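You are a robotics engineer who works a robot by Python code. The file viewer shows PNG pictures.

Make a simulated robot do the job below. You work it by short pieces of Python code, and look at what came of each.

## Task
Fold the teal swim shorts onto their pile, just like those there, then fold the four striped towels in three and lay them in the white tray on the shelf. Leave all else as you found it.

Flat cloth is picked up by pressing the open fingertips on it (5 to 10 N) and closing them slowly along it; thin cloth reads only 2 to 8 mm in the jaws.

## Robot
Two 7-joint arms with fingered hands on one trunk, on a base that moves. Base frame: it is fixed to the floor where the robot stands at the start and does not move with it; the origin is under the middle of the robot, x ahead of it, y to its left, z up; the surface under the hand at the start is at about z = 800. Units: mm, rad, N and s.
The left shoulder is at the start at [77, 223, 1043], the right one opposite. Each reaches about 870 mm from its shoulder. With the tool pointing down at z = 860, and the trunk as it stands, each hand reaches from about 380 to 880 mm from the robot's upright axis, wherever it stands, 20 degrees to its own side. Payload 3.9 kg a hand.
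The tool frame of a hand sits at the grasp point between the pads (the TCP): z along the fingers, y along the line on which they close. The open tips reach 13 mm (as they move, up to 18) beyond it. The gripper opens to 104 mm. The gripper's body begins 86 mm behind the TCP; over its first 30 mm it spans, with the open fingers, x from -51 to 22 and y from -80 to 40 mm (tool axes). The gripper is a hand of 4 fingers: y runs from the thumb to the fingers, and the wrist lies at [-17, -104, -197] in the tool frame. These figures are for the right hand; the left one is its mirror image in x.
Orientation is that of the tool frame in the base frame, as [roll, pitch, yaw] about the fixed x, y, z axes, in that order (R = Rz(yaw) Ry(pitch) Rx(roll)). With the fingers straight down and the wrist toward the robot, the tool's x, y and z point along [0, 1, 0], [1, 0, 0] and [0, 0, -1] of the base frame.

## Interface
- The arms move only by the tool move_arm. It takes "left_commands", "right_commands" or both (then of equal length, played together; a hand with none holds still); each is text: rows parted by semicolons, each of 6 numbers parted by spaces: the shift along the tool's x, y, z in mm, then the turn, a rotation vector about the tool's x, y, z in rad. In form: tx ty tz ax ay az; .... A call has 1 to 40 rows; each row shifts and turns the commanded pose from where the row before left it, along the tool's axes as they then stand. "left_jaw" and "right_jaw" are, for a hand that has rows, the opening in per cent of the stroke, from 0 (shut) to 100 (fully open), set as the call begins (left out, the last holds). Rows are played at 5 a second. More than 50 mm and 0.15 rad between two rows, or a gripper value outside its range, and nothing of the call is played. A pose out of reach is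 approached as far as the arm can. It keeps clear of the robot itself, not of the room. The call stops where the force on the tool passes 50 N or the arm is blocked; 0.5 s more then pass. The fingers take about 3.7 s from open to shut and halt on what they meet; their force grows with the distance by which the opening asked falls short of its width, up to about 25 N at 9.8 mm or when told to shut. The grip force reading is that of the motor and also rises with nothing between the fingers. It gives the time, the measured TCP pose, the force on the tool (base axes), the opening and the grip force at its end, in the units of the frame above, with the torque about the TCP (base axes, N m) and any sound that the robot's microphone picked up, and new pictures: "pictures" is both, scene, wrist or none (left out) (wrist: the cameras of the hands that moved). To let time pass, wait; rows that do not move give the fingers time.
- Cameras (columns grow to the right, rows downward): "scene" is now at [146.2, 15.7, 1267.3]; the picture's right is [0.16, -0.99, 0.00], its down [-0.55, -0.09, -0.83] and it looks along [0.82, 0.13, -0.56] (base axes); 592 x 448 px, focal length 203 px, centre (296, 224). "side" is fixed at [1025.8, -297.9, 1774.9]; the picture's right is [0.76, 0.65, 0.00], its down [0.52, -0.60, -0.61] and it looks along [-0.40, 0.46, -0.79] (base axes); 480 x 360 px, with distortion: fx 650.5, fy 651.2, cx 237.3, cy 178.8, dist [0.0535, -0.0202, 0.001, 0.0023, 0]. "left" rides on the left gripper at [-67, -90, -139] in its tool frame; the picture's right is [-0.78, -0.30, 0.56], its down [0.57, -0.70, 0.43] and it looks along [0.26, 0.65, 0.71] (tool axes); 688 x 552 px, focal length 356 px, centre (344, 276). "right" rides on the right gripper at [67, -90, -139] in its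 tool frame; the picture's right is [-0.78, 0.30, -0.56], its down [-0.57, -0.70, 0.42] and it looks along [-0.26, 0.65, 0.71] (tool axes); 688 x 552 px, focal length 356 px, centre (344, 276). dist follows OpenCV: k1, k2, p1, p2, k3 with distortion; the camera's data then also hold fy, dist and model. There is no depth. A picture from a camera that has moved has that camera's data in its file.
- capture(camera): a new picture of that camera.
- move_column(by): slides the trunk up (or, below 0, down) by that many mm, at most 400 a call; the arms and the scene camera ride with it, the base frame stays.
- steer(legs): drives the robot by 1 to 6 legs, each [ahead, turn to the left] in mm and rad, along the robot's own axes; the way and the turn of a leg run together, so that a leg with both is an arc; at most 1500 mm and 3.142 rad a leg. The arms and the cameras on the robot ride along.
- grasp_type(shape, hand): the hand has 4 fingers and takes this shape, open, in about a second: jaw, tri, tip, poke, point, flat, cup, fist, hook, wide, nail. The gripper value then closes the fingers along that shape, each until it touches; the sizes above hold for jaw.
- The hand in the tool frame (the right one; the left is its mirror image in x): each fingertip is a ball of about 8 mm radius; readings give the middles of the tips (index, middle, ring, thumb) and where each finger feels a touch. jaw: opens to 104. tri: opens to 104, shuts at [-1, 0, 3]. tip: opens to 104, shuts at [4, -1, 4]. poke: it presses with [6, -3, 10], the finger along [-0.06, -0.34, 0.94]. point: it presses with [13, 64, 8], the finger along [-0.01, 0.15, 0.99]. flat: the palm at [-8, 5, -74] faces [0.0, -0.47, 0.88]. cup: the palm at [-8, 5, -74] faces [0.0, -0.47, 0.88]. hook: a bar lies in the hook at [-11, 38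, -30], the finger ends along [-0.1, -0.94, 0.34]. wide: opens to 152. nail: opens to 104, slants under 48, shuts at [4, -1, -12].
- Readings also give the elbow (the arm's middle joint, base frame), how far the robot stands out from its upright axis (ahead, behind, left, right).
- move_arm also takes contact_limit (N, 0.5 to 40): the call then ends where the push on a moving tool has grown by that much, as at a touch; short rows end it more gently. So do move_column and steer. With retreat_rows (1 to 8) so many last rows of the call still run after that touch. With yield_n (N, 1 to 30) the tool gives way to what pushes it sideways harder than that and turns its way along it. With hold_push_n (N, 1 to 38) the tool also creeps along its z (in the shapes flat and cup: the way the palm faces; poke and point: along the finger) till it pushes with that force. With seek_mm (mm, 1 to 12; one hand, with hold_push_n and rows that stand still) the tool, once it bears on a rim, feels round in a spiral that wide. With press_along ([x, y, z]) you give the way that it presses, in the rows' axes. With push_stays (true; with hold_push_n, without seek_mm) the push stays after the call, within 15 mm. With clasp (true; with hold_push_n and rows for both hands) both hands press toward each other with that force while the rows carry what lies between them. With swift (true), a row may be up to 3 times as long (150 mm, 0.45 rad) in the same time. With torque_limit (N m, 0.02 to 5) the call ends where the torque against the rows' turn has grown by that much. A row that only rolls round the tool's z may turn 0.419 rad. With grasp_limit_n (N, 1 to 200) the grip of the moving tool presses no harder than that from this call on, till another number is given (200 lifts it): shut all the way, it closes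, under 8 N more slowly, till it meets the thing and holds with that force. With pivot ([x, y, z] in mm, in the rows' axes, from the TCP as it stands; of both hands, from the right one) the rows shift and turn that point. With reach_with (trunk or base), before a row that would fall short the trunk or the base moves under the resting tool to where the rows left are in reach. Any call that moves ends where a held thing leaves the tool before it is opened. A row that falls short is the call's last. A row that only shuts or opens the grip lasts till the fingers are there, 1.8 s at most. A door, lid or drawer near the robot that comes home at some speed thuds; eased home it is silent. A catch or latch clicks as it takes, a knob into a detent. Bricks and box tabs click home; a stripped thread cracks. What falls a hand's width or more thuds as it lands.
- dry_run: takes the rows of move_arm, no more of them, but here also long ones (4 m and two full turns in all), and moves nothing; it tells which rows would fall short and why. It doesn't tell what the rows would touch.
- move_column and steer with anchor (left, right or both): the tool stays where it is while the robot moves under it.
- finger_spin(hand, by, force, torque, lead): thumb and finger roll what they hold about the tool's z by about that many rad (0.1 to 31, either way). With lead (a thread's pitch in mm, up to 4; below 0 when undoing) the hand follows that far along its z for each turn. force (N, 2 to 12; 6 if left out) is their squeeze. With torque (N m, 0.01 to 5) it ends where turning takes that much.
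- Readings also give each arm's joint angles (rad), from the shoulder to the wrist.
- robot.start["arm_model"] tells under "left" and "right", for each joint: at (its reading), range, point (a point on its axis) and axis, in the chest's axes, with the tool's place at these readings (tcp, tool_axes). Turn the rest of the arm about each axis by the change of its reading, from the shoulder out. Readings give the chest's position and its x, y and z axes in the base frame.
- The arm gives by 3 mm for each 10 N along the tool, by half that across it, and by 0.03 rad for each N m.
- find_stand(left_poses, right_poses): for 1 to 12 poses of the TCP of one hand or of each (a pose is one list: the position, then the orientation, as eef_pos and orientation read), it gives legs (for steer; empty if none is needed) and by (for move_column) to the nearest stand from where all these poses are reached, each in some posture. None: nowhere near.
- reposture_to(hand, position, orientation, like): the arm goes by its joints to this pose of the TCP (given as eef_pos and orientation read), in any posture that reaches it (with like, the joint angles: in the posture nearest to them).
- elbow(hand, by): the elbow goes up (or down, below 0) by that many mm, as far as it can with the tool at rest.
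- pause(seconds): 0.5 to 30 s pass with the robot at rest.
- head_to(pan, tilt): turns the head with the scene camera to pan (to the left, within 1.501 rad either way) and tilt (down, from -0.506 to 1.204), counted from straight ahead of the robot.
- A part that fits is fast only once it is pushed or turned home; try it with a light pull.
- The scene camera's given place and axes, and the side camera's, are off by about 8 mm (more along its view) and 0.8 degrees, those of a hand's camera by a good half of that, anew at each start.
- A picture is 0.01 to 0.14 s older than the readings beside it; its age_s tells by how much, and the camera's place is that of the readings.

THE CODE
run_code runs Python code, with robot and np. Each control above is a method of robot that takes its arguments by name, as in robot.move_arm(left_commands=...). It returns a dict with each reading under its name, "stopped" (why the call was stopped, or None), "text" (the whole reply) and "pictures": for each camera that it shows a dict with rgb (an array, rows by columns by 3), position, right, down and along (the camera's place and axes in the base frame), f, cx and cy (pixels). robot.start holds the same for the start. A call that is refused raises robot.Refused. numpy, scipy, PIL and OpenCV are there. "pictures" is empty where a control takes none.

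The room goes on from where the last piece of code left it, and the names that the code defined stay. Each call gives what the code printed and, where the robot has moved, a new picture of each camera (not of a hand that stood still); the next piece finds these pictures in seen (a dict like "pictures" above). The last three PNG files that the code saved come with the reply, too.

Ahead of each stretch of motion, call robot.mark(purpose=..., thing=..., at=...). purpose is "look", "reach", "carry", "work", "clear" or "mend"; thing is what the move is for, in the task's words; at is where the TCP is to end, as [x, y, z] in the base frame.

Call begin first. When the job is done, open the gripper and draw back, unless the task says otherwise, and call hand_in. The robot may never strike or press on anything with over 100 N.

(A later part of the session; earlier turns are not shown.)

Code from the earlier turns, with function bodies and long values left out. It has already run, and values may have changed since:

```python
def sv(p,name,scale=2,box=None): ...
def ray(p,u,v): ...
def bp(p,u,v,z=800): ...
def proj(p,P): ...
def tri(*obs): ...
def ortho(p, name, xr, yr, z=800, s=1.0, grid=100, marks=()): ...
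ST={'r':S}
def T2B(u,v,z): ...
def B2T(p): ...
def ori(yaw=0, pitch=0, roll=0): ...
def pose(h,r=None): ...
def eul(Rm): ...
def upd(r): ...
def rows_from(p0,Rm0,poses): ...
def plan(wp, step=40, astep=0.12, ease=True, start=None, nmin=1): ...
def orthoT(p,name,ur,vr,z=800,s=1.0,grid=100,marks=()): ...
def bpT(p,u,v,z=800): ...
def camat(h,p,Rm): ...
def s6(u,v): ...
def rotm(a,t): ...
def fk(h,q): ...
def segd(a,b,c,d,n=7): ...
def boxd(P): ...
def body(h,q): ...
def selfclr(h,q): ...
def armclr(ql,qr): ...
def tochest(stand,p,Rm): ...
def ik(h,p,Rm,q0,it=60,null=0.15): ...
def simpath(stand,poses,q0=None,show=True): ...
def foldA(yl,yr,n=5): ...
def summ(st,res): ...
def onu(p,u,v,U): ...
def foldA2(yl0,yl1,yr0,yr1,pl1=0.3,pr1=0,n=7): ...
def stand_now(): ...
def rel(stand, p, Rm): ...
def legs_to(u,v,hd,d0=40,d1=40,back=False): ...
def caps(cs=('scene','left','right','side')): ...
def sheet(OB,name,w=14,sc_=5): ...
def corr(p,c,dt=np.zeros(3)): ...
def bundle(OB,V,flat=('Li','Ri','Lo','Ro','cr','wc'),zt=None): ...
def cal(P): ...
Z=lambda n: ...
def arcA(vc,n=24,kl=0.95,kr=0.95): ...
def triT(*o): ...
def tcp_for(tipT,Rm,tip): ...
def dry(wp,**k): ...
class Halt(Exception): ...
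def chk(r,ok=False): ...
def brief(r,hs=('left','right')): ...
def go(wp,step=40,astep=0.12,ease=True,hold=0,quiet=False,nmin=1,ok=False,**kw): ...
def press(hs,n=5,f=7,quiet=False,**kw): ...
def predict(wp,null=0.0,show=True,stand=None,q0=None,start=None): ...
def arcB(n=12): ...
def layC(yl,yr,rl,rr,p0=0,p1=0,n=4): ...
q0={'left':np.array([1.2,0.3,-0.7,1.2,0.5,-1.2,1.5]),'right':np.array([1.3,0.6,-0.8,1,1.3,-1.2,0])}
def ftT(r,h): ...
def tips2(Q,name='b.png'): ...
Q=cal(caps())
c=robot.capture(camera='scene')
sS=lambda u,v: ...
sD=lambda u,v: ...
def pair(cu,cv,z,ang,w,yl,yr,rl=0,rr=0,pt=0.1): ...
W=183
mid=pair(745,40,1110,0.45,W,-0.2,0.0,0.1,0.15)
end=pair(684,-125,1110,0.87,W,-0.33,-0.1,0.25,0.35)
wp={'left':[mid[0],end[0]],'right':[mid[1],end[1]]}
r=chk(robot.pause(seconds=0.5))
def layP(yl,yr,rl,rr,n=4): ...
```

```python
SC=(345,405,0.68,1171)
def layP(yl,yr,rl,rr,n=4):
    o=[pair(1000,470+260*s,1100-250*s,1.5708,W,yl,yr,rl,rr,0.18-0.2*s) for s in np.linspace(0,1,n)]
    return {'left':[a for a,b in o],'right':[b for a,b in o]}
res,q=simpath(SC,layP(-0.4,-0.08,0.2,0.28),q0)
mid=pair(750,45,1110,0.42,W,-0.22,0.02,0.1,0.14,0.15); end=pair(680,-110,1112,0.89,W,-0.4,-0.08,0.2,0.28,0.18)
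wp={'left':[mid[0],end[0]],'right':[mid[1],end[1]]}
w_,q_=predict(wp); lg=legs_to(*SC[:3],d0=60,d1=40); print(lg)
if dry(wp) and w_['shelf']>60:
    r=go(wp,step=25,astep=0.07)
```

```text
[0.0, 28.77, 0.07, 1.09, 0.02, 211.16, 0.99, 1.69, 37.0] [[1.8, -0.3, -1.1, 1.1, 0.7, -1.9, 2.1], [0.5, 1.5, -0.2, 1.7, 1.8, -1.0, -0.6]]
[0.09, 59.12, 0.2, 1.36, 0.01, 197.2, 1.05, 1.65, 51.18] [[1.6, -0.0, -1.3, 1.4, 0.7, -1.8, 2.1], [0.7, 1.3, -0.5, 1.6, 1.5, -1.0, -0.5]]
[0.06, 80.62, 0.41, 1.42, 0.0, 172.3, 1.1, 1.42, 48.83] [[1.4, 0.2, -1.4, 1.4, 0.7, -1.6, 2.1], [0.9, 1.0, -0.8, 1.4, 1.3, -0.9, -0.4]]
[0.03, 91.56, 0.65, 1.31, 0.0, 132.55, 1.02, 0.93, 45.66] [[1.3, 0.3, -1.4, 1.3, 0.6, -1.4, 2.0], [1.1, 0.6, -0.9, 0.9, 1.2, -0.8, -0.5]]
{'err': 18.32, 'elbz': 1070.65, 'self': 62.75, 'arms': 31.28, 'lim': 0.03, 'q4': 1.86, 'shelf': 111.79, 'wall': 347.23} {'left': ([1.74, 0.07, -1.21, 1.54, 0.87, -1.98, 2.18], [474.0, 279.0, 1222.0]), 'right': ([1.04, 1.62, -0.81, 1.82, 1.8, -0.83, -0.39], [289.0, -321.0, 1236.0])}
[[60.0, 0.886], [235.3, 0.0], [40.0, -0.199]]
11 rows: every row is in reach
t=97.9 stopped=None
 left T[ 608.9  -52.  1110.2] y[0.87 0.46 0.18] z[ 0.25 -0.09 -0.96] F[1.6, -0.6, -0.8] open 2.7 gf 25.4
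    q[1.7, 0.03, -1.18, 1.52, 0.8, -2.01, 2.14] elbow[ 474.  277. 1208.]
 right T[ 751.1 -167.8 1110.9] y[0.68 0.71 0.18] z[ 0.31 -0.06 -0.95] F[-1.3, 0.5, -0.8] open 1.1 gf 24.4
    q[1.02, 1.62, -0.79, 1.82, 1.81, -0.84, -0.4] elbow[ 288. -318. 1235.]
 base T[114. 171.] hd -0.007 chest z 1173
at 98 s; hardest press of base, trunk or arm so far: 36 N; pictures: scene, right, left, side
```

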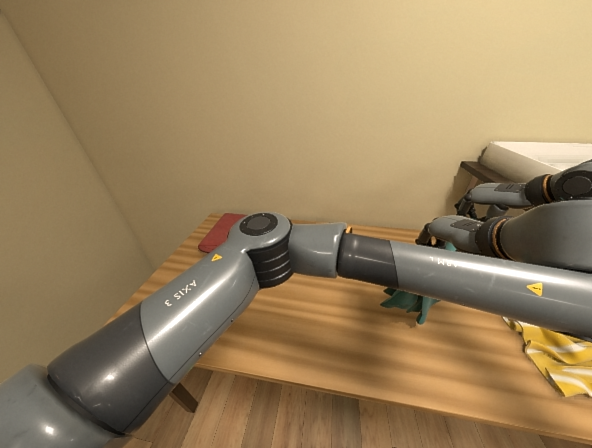

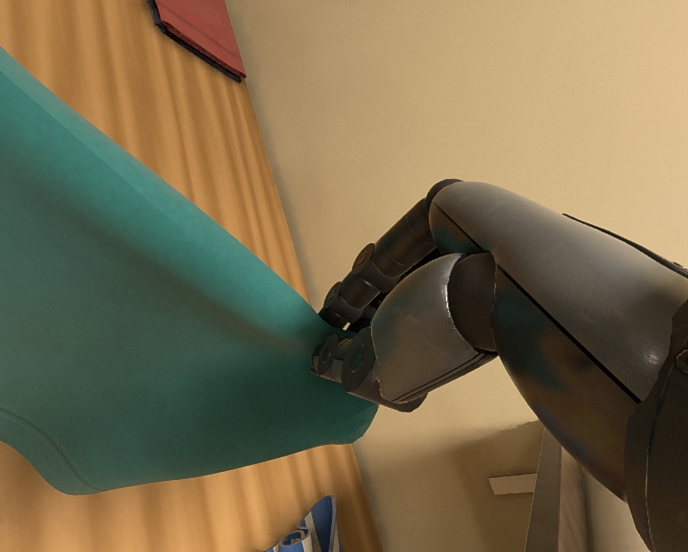

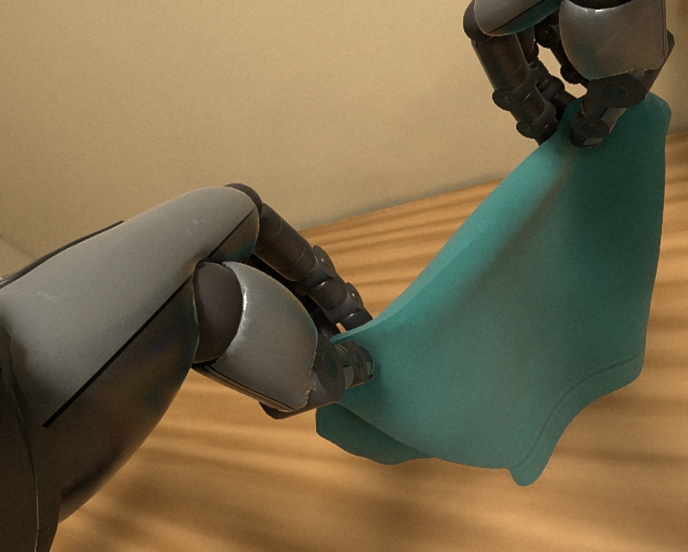

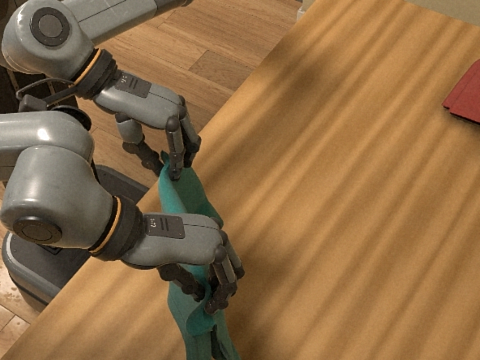

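```python
r=chk(robot.steer(legs=lg)); brief(r)
def sim_lay():
    o=[pair(1000,v,z,1.5708,W,-0.4,-0.08,0.2,0.28,p) for v,z,p in [(470,1108,0.18),(500,1060,0.15),(560,1000,0.1),(640,925,0.04),(725,852,-0.02)]]
    return {'left':[a for a,b in o],'right':[b for a,b in o]}
LP=sim_lay(); predict(LP); dry(LP)
```

```text
t=106.9 stopped=None
 left T[ 873.4  540.1 1110.6] y[0.39 0.9  0.18] z[ 0.25  0.09 -0.96] F[2.0, 0.9, -1.1] open 2.7 gf 25.2
    q[1.69, 0.03, -1.18, 1.52, 0.8, -2.01, 2.13] elbow[ 563.  711. 1207.]
 right T[1057.3  539.2 1111.1] y[0.08 0.98 0.19] z[ 0.29  0.15 -0.95] F[-2.4, -0.6, -0.8] open 0.0 gf 25.7
    q[1.02, 1.63, -0.79, 1.82, 1.82, -0.83, -0.41] elbow[ 791.  131. 1235.]
 base T[347. 405.] hd 0.675 chest z 1173
{'err': 0.16, 'elbz': 1101.3, 'self': 31.02, 'arms': 39.46, 'lim': 0.03, 'q4': 1.78, 'shelf': 389.29, 'wall': 48.5} {'left': ([1.28, 0.28, -1.47, 1.33, 0.67, -1.36, 2.06], [503.0, 797.0, 1101.0]), 'right': ([1.14, 0.71, -1.16, 0.98, 1.37, -0.72, -0.43], [826.0, 359.0, 1112.0])}
13 rows: left hand would fall short: row 2, 3 (row 2: the arm would meet the robot's body; short by 23.0 mm and 0.0 rad; another posture of the arm reaches the last pose; with reach_with the robot looks for a place from which the rows are in reach)
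at 108 s; hardest press of base, trunk or arm so far: 36 N; pictures: scene, right, left, side
```

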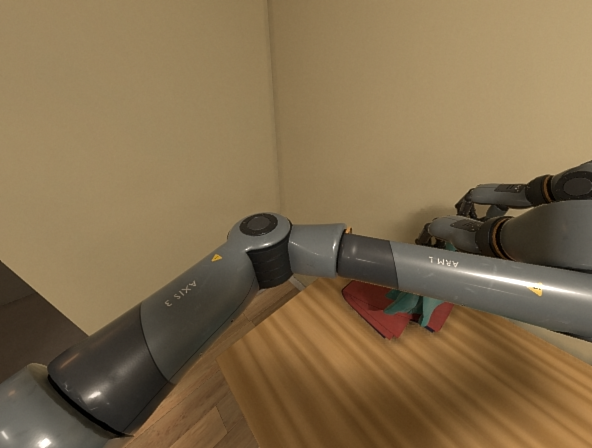

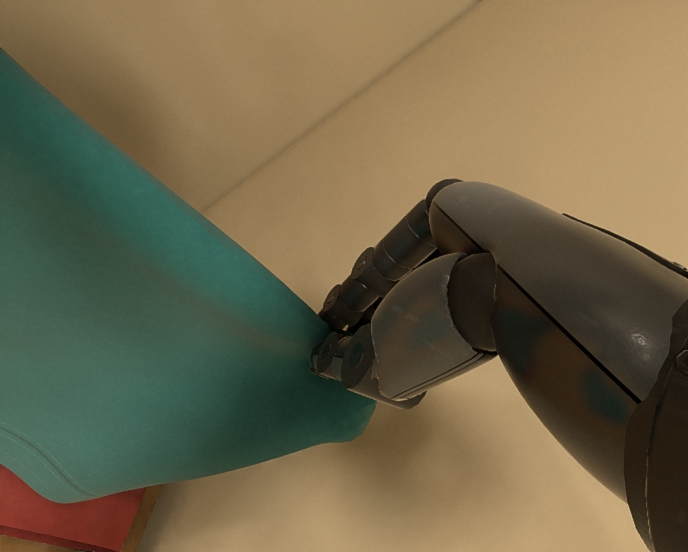

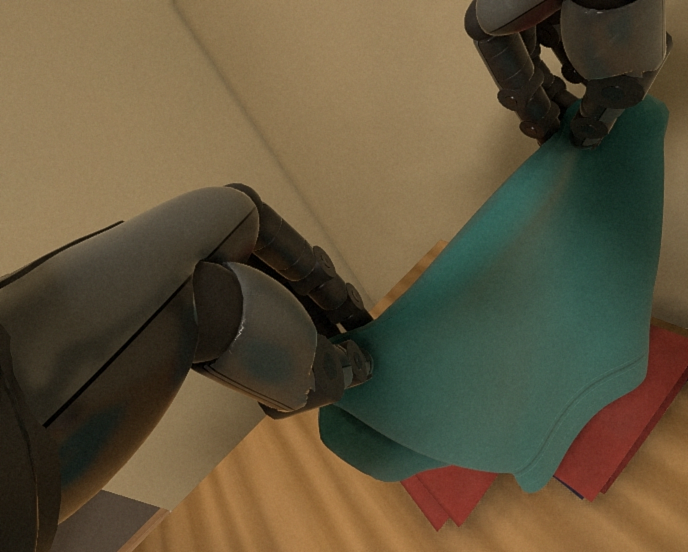

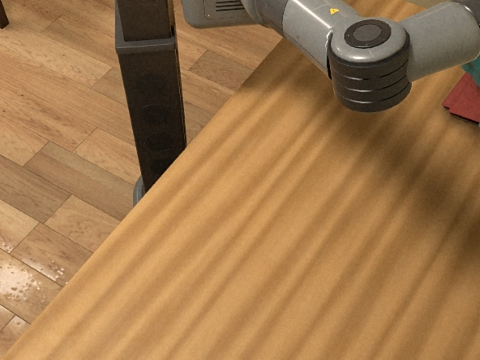

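```python
def layQ(pts,yl=-0.42,yr=-0.08,rl=0.2,rr=0.3,cu=1000):
    o=[pair(cu,v,z,1.5708,W,yl,yr,rl,rr,p) for v,z,p in pts]
    return {'left':[a for a,b in o],'right':[b for a,b in o]}
pts=[(435,1100,0.18),(470,1045,0.17),(560,975,0.14),(645,912,0.1),(728,852,0.05)]
qc={h:np.array(ST['r'][h+'_joint angles']) for h in('left','right')}
for hd in (0.675,0.58,0.52,0.46):
    res,q=simpath((347,405,hd,1173),layQ(pts),qc,show=False); summ(hd,res); print(res[:,1].round())
res,q=simpath((347,405,0.675,1173),layQ([(470,1108,0.18),(500,1060,0.15),(540,1110,0.18)],-0.4),qc,show=False); print(res[:,1].round())
Q=cal(caps()); sv(Q['left'],'a.png',3,(300,80,688,552))
```

```text
0.675 errL 0 errR 0 self 15 143 lim 0.15 0.69 elbow 1.08 1.05 arms 33
[15. 29. 57. 80. 96.]
0.58 errL 0 errR 0 self 31 121 lim 0.18 0.87 elbow 1.20 0.84 arms 34
[ 31.  43.  71.  95. 112.]
0.52 errL 0 errR 0 self 39 103 lim 0.14 0.75 elbow 1.28 0.62 arms 33
[ 39.  50.  79. 104. 122.]
0.46 errL 0 errR 9 self 47 87 lim 0.12 0.62 elbow 1.35 0.45 arms 32
[ 47.  58.  87. 113. 131.]
[27. 38. 41.]
at 110 s; hardest press of base, trunk or arm so far: 36 N; pictures: a.png
```

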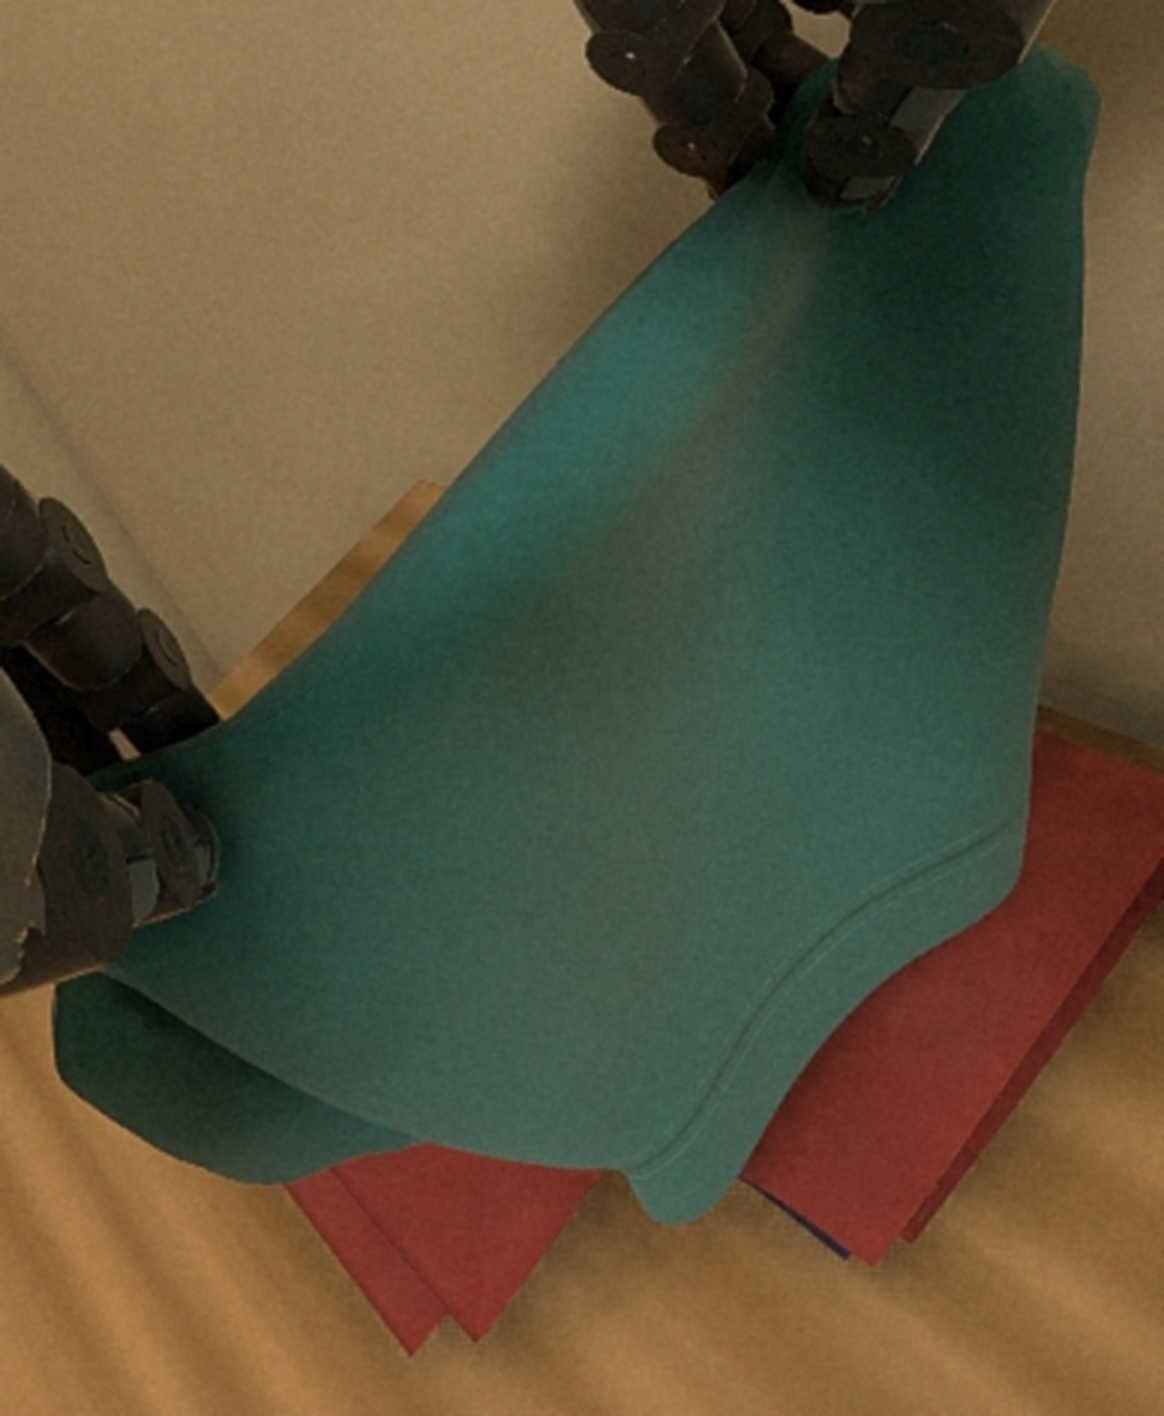

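```python
r=chk(robot.steer(legs=[[0,-0.155]])); brief(r)
pts=[(452,1085,0.18),(485,1035,0.17),(565,972,0.14),(648,910,0.1),(722,858,0.05)]
LP=layQ(pts); predict(LP)
if dry(LP):
    r=go({h:LP[h][:3] for h in LP},step=18)
    Q=cal(caps())
```

```text
t=111.5 stopped=None
 left T[ 888.5  460.  1109.7] y[0.52 0.83 0.18] z[ 0.26  0.05 -0.97] F[1.5, 0.3, -1.1] open 2.7 gf 25.1
    q[1.69, 0.03, -1.18, 1.52, 0.8, -2.01, 2.13] elbow[ 606.  676. 1207.]
 right T[1069.5  431.2 1110.5] y[0.23 0.96 0.19] z[ 0.31  0.11 -0.95] F[-1.7, 0.0, -0.8] open 0.0 gf 24.9
    q[1.02, 1.63, -0.79, 1.82, 1.82, -0.83, -0.41] elbow[ 744.   67. 1235.]
 base T[345. 407.] hd 0.524 chest z 1173
{'err': 0.84, 'elbz': 1109.07, 'self': 48.42, 'arms': 35.25, 'lim': 0.03, 'q4': 1.73, 'shelf': 355.07, 'wall': 47.87} {'left': ([1.25, 0.51, -1.5, 1.55, 0.61, -1.43, 2.17], [522.0, 827.0, 1109.0]), 'right': ([1.25, 0.43, -1.15, 0.72, 1.46, -0.67, -0.62], [791.0, 372.0, 1112.0])}
12 rows: every row is in reach
t=115.0 stopped=None
 left T[908.3 564.5 971.1] y[0.4  0.9  0.14] z[ 0.24  0.05 -0.97] F[1.9, 0.4, -0.7] open 2.7 gf 24.9
    q[1.76, 0.26, -1.65, 1.62, 1.03, -1.62, 2.45] elbow[ 590.  734. 1233.]
 right T[1091.5  563.9  971.6] y[0.08 0.99 0.14] z[ 0.31  0.11 -0.95] F[-2.0, -0.5, -0.3] open 0.0 gf 24.5
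    q[1.06, 1.13, -0.99, 1.54, 1.52, -0.74, -0.47] elbow[ 808.  171. 1154.]
 base T[345. 407.] hd 0.524 chest z 1173
at 115 s; hardest press of base, trunk or arm so far: 36 N; pictures: scene, right, left, side
```

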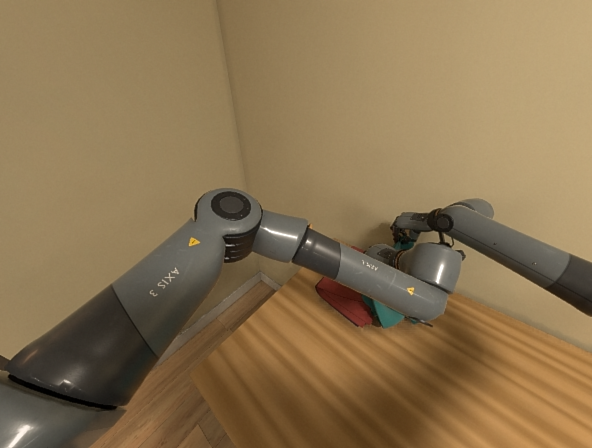

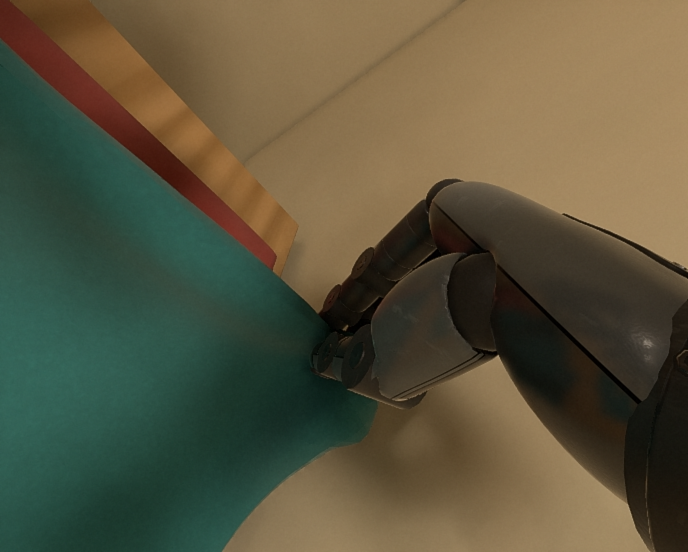

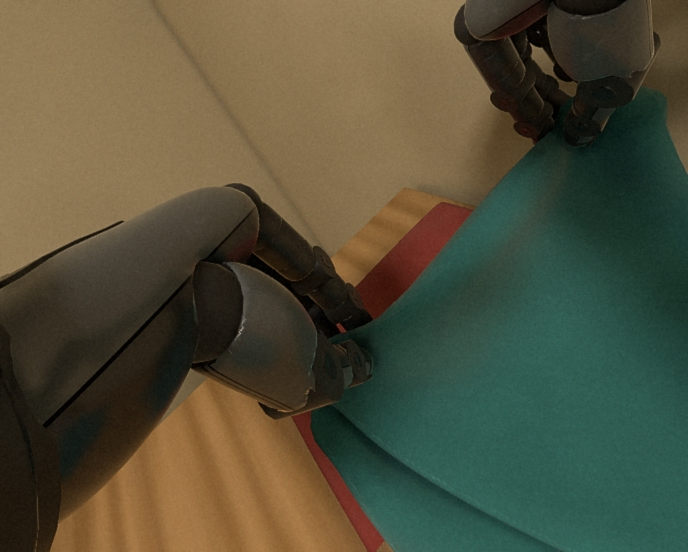

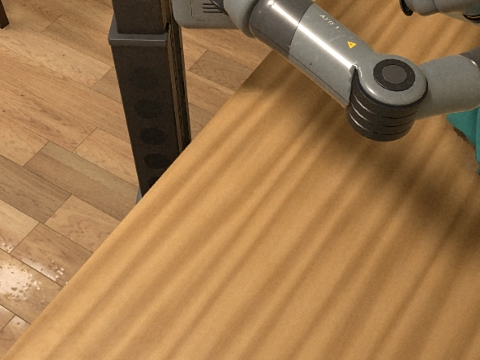

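```python
a=pair(1000,648,910,1.5708,W,-0.36,-0.05,0.18,0.28,0.1); b=pair(1000,724,853,1.5708,W,-0.25,-0.03,0.12,0.26,0.04)
LP={'left':[a[0],b[0]],'right':[a[1],b[1]]}; predict(LP)
if dry(LP):
    r=go(LP,step=18)
    Q=cal(caps()); orthoT(Q['left'],'a.png',(780,1200),(420,850),z=835,s=2,grid=50);orthoT(Q['scene'],'b.png',(780,1200),(420,850),z=830,s=2,grid=50)
```

```text
{'err': 1.43, 'elbz': 1114.5, 'self': 83.61, 'arms': 26.62, 'lim': 0.42, 'q4': 1.61, 'shelf': 454.44, 'wall': 48.5} {'left': ([1.54, 0.41, -1.8, 1.44, 1.0, -1.39, 2.37], [563.0, 791.0, 1178.0]), 'right': ([1.32, 0.26, -1.02, 0.36, 1.61, -0.77, -0.96], [767.0, 421.0, 1123.0])}
6 rows: every row is in reach
t=118.5 stopped=None
 left T[908.9 722.7 855.7] y[0.24 0.97 0.04] z[ 0.13  0.01 -0.99] F[0.5, -0.9, 3.2] open 2.5 gf 25.3
    q[1.52, 0.42, -1.79, 1.45, 0.99, -1.4, 2.37] elbow[ 564.  793. 1179.]
 right T[1089.6  724.   856.6] y[0.03 1.   0.04] z[ 0.26  0.03 -0.96] F[-0.3, -1.3, 4.3] open 0.0 gf 25.2
    q[1.32, 0.24, -1.0, 0.36, 1.58, -0.77, -0.95] elbow[ 767.  421. 1126.]
 base T[345. 407.] hd 0.524 chest z 1177
at 119 s; hardest press of base, trunk or arm so far: 36 N; pictures: scene, right, left, side, a.png, b.png
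```

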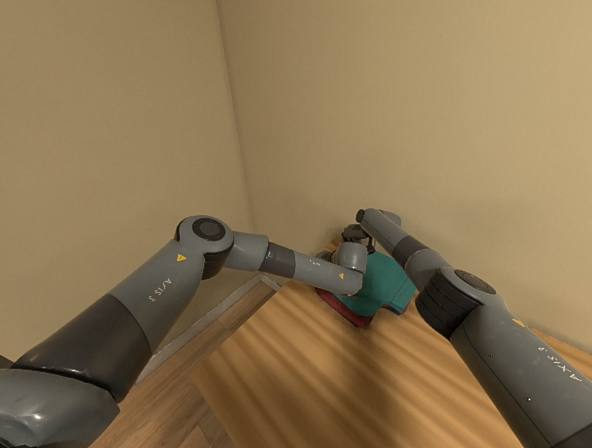

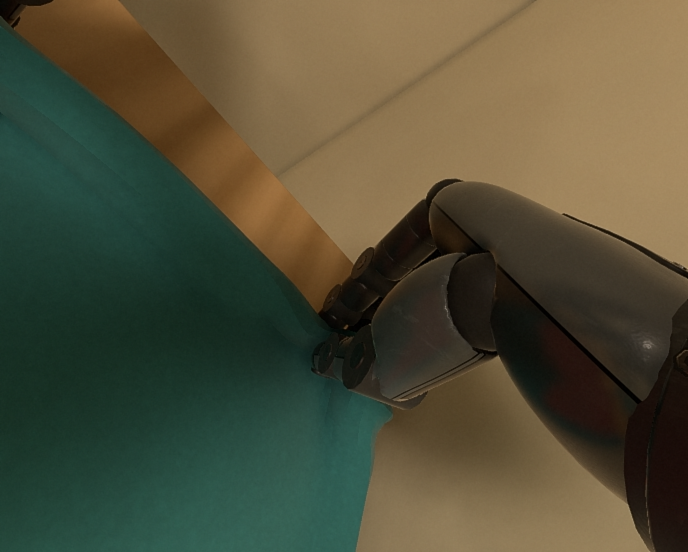

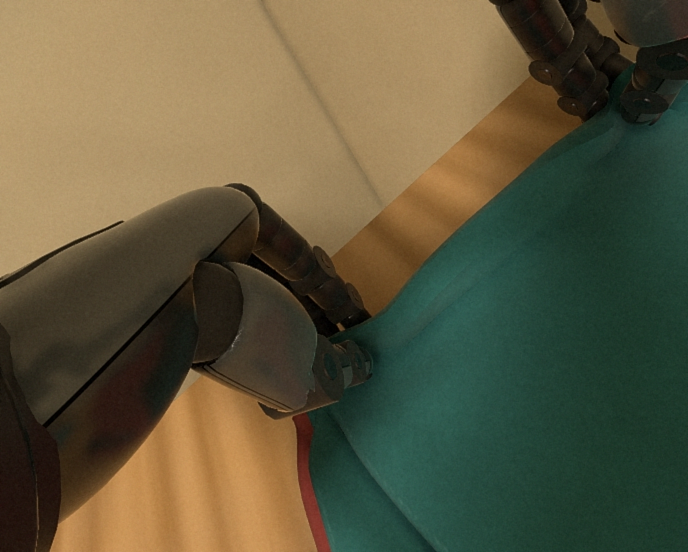

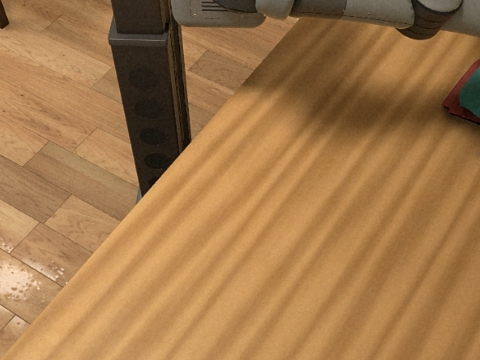

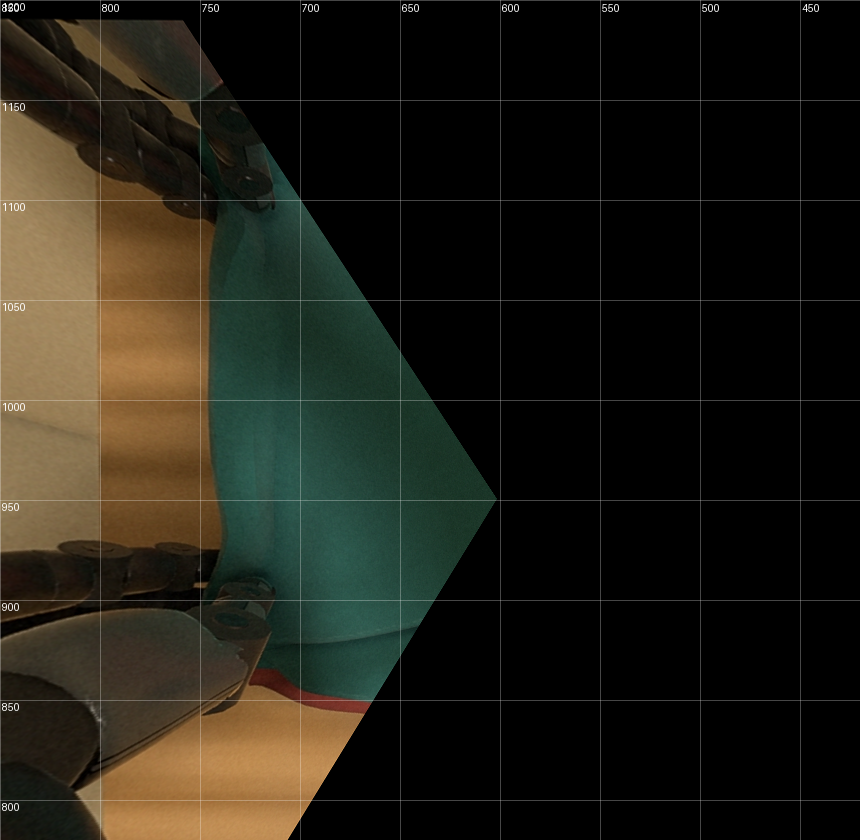

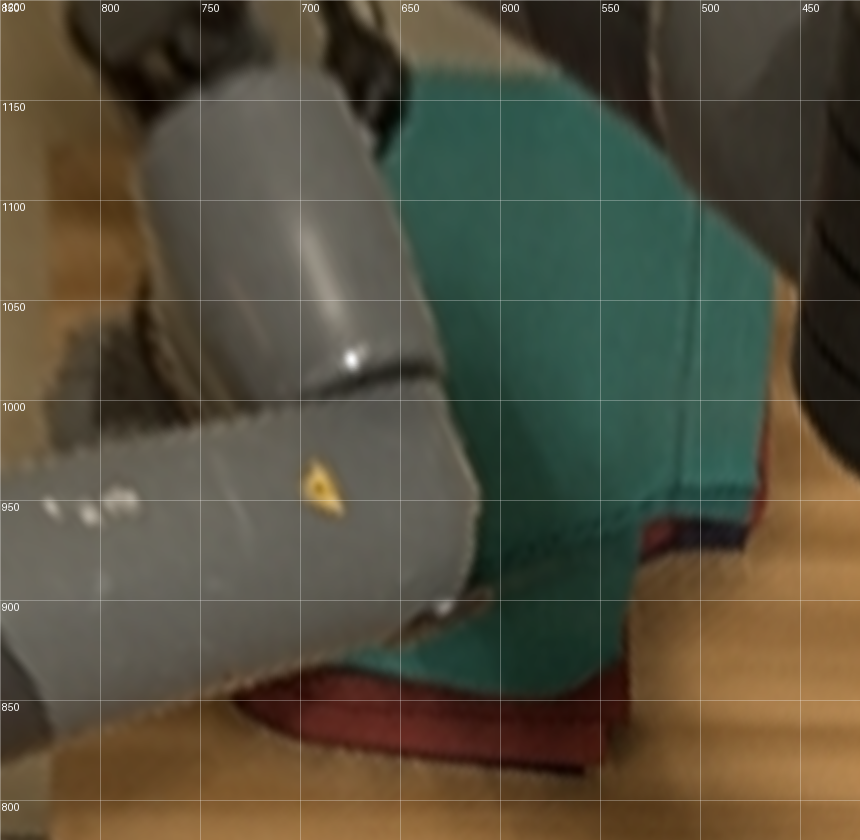

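```python
robot.mark(purpose='clear',thing='teal swim shorts on their pile',at=T2B(900,330,1000).round().tolist())
pl,Rl=pose('left');pr,Rr=pose('right')
r=go({'left':[(pl+T2B(0,3,12),Rl)],'right':[(pr+T2B(0,3,12),Rr)]},nmin=5,ease=False,left_jaw=35,right_jaw=35,quiet=True)
wp={'left':[(pl+T2B(-5,3,70),Rl),(T2B(790,760,990),ori(0.6,0.05)),(T2B(740,720,1010),ori(0.2,0.0))],'right':[(pr+T2B(-12,-3,70),Rr),(T2B(980,560,1000),ori(1.2,0.05,-0.1)),(T2B(890,380,1010),ori(0.75,0.0))]}
predict(wp)
if dry(wp):
    r=go(wp)
    Q=cal(caps()); orthoT(Q['left'],'a.png',(780,1200),(420,850),z=838,s=2,grid=50);orthoT(Q['scene'],'b.png',(780,1200),(420,850),z=835,s=2,grid=50)
```

```text
{'err': 48.18, 'elbz': 1127.56, 'self': 107.84, 'arms': 18.25, 'lim': 0.4, 'q4': 2.48, 'shelf': 328.26, 'wall': 53.41} {'left': ([1.75, 1.34, -1.75, 2.42, 0.98, -0.95, 1.38], [355.0, 911.0, 1293.0]), 'right': ([0.72, 2.17, -0.87, 2.48, 1.33, -0.58, 0.8], [631.0, 24.0, 1322.0])}
14 rows: right hand would fall short: row 14 (row 14: joint 2, 4 at its end (1 is at the shoulder); short by 4.0 mm and 0.0 rad; another posture of the arm reaches the last pose; with reach_with the robot looks for a place from which the rows are in reach)
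at 121 s; hardest press of base, trunk or arm so far: 36 N; pictures: scene, right, left, side
```

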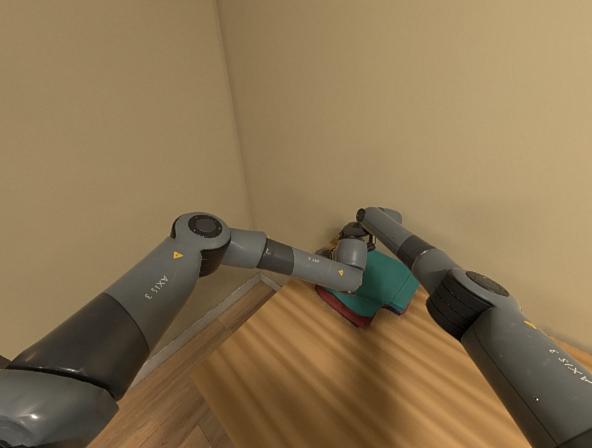

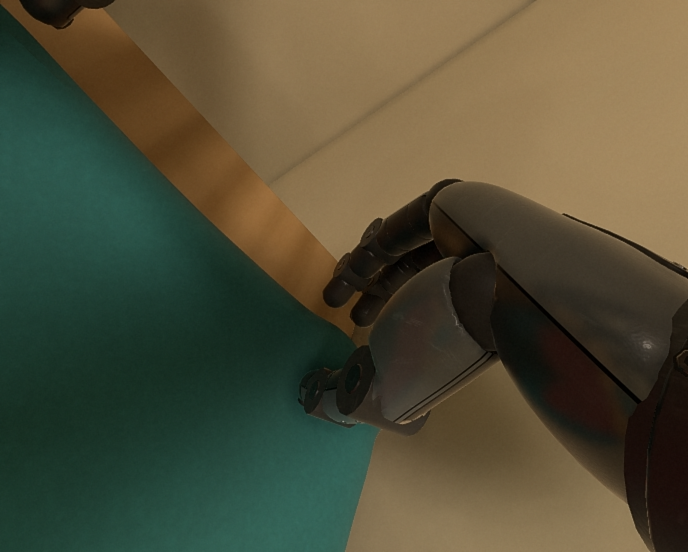

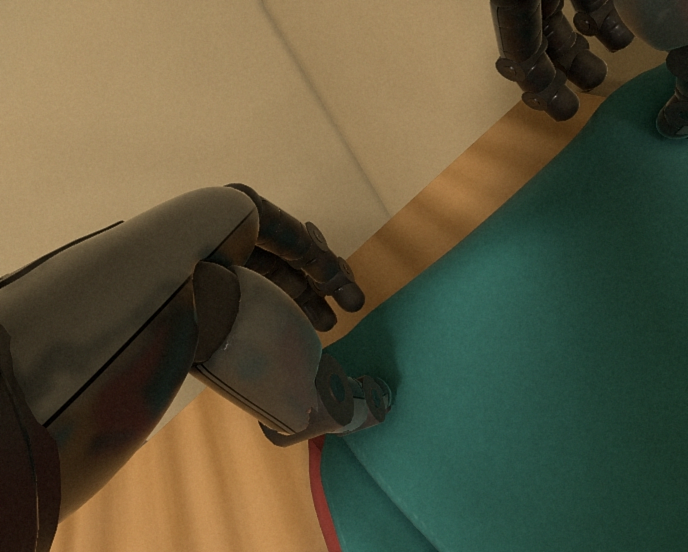

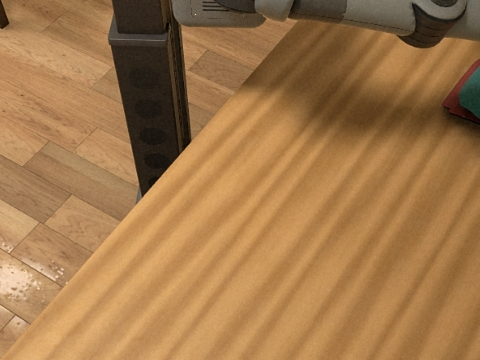

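```python
pl,Rl=pose('left');pr,Rr=pose('right')
wp={'left':[(pl+T2B(-5,3,55),Rl),(T2B(815,770,960),ori(0.7,0.05)),(T2B(750,770,975),ori(0.15,0.0))],'right':[(pr+T2B(-12,-3,55),Rr),(T2B(1020,560,960),ori(1.2,0.05,-0.1)),(T2B(965,370,975),ori(0.6,0.0))]}
predict(wp)
if dry(wp):
    r=go(wp)
    Q=cal(caps()); orthoT(Q['left'],'a.png',(780,1200),(420,850),z=838,s=2,grid=50);orthoT(Q['scene'],'b.png',(780,1200),(420,850),z=835,s=2,grid=50)
```

```text
{'err': 0.0, 'elbz': 1127.7, 'self': 108.25, 'arms': 18.97, 'lim': 0.54, 'q4': 2.31, 'shelf': 323.74, 'wall': 54.36} {'left': ([1.7, 1.37, -1.85, 2.31, 0.93, -0.78, 1.25], [344.0, 916.0, 1282.0]), 'right': ([0.68, 1.92, -0.92, 2.31, 1.14, -0.69, 0.9], [684.0, 28.0, 1270.0])}
13 rows: every row is in reach
t=124.0 stopped=None
 left T[749.7 770.  975.4] y[ 0.99  0.15 -0.  ] z[-0. -0. -1.] F[0.3, 0.3, 0.4] open 37.2 gf 0.0
    q[1.69, 1.39, -1.84, 2.33, 0.93, -0.79, 1.24] elbow[ 343.  916. 1281.]
 right T[964.7 369.5 975. ] y[ 0.82  0.57 -0.  ] z[-0.   -0.01 -1.  ] F[0.3, 0.1, 0.0] open 36.7 gf 0.1
    q[0.65, 1.92, -0.88, 2.31, 1.14, -0.7, 0.91] elbow[ 685.   26. 1269.]
 base T[345. 407.] hd 0.524 chest z 1177
at 124 s; hardest press of base, trunk or arm so far: 36 N; pictures: scene, right, left, side, a.png, b.png
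```

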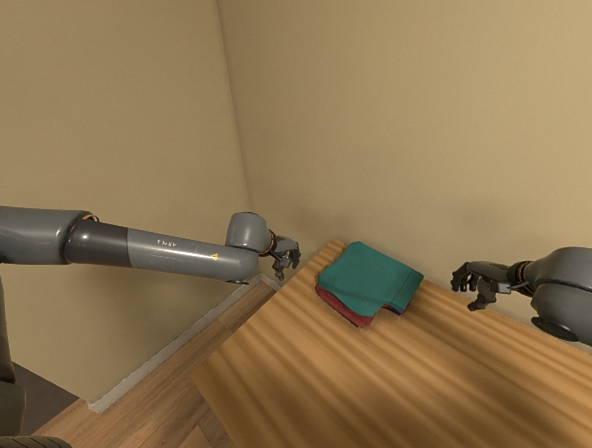

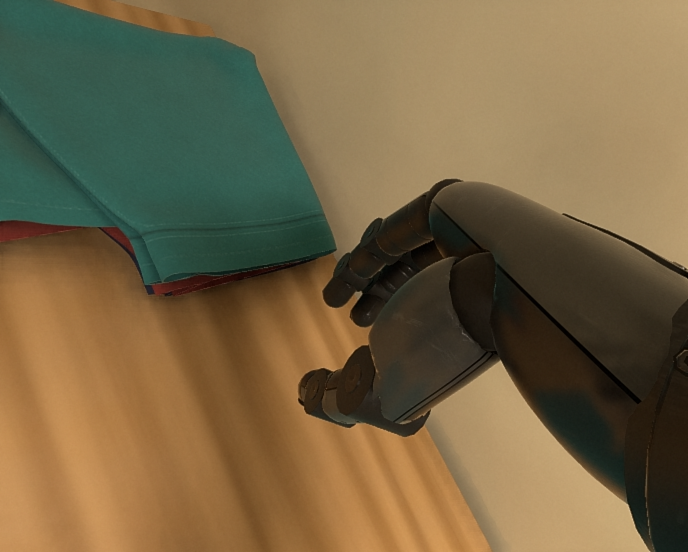

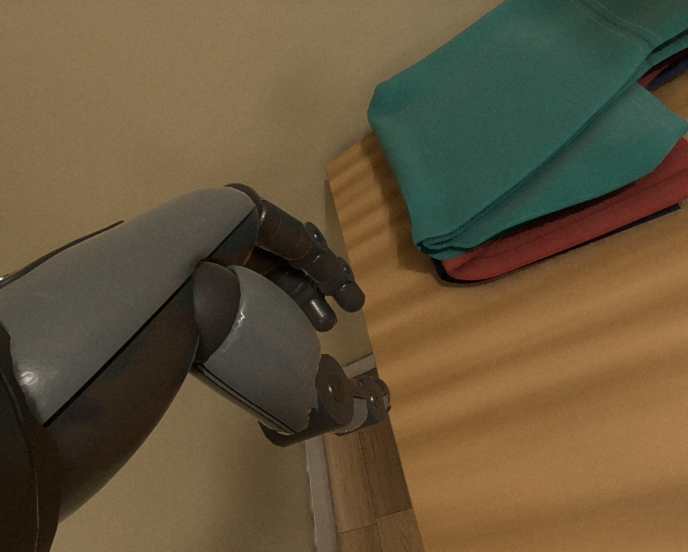

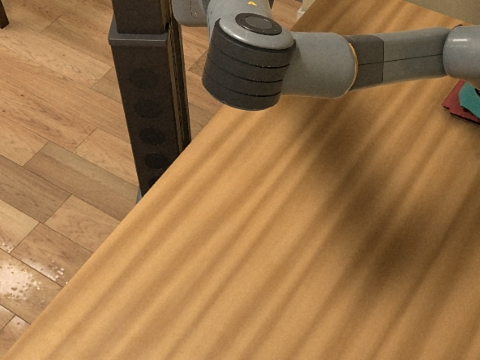

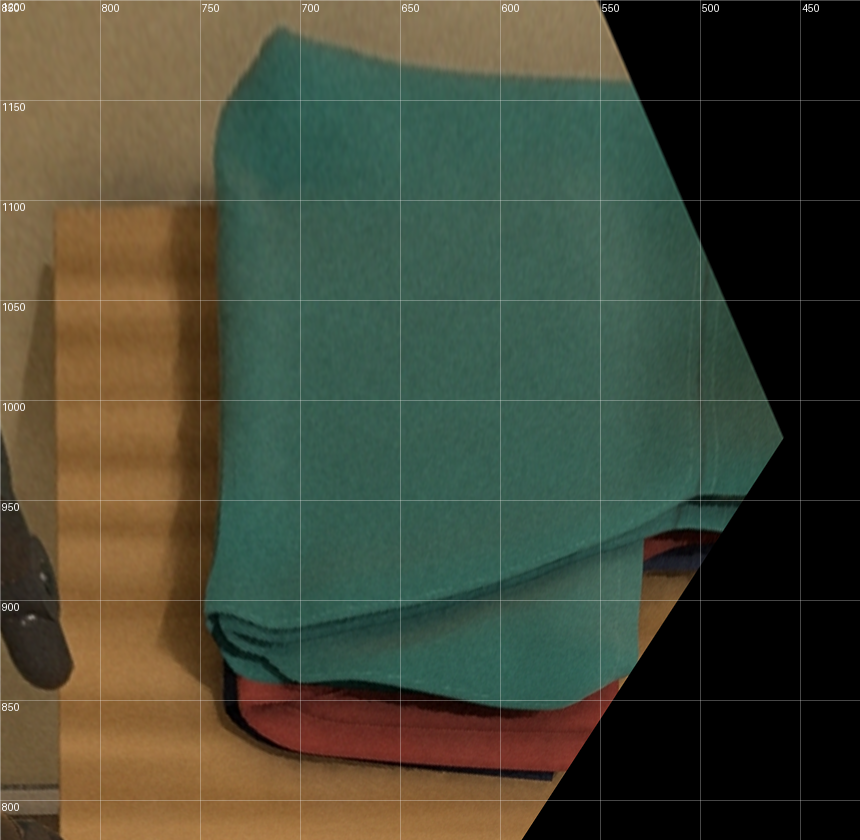

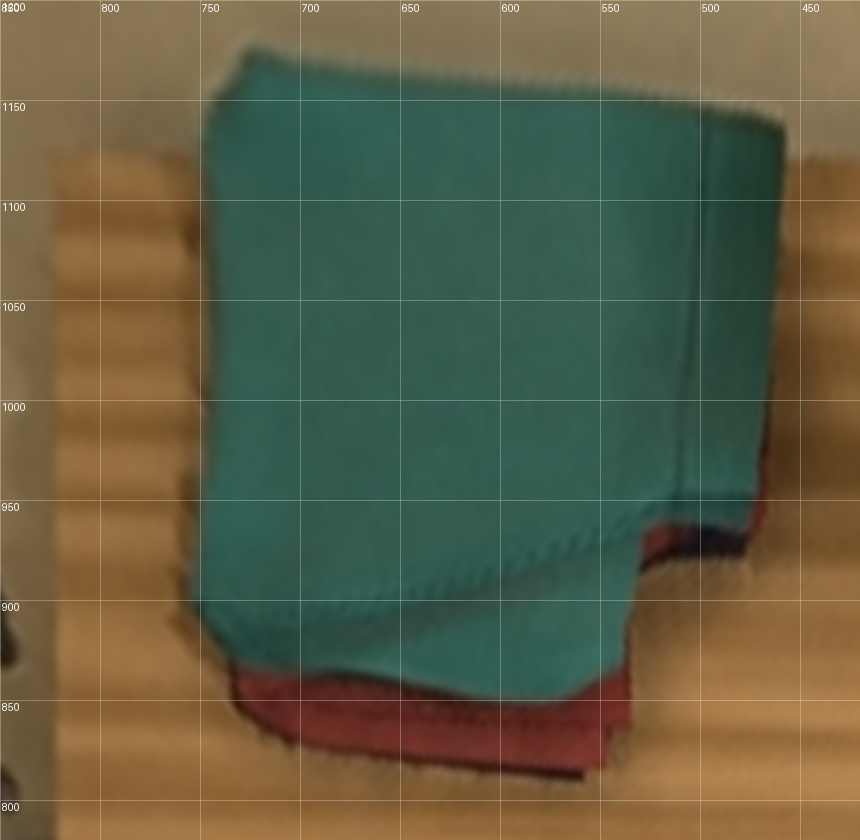

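```python
def boost(p,name,scale,box,g=1.6):
    im=np.clip(np.asarray(p['rgb']).astype(float)*g,0,255).astype(np.uint8); sv({'rgb':im},name,scale,box)
boost(Q['left'],'a.png',4.5,(388,40,688,300))
boost(Q['side'],'b.png',12,(425,50,480,135),1.3)
boost(Q['right'],'c.png',4,(0,100,350,320))
```

```text
at 124 s; hardest press of base, trunk or arm so far: 36 N; pictures: a.png, b.png, c.png
```

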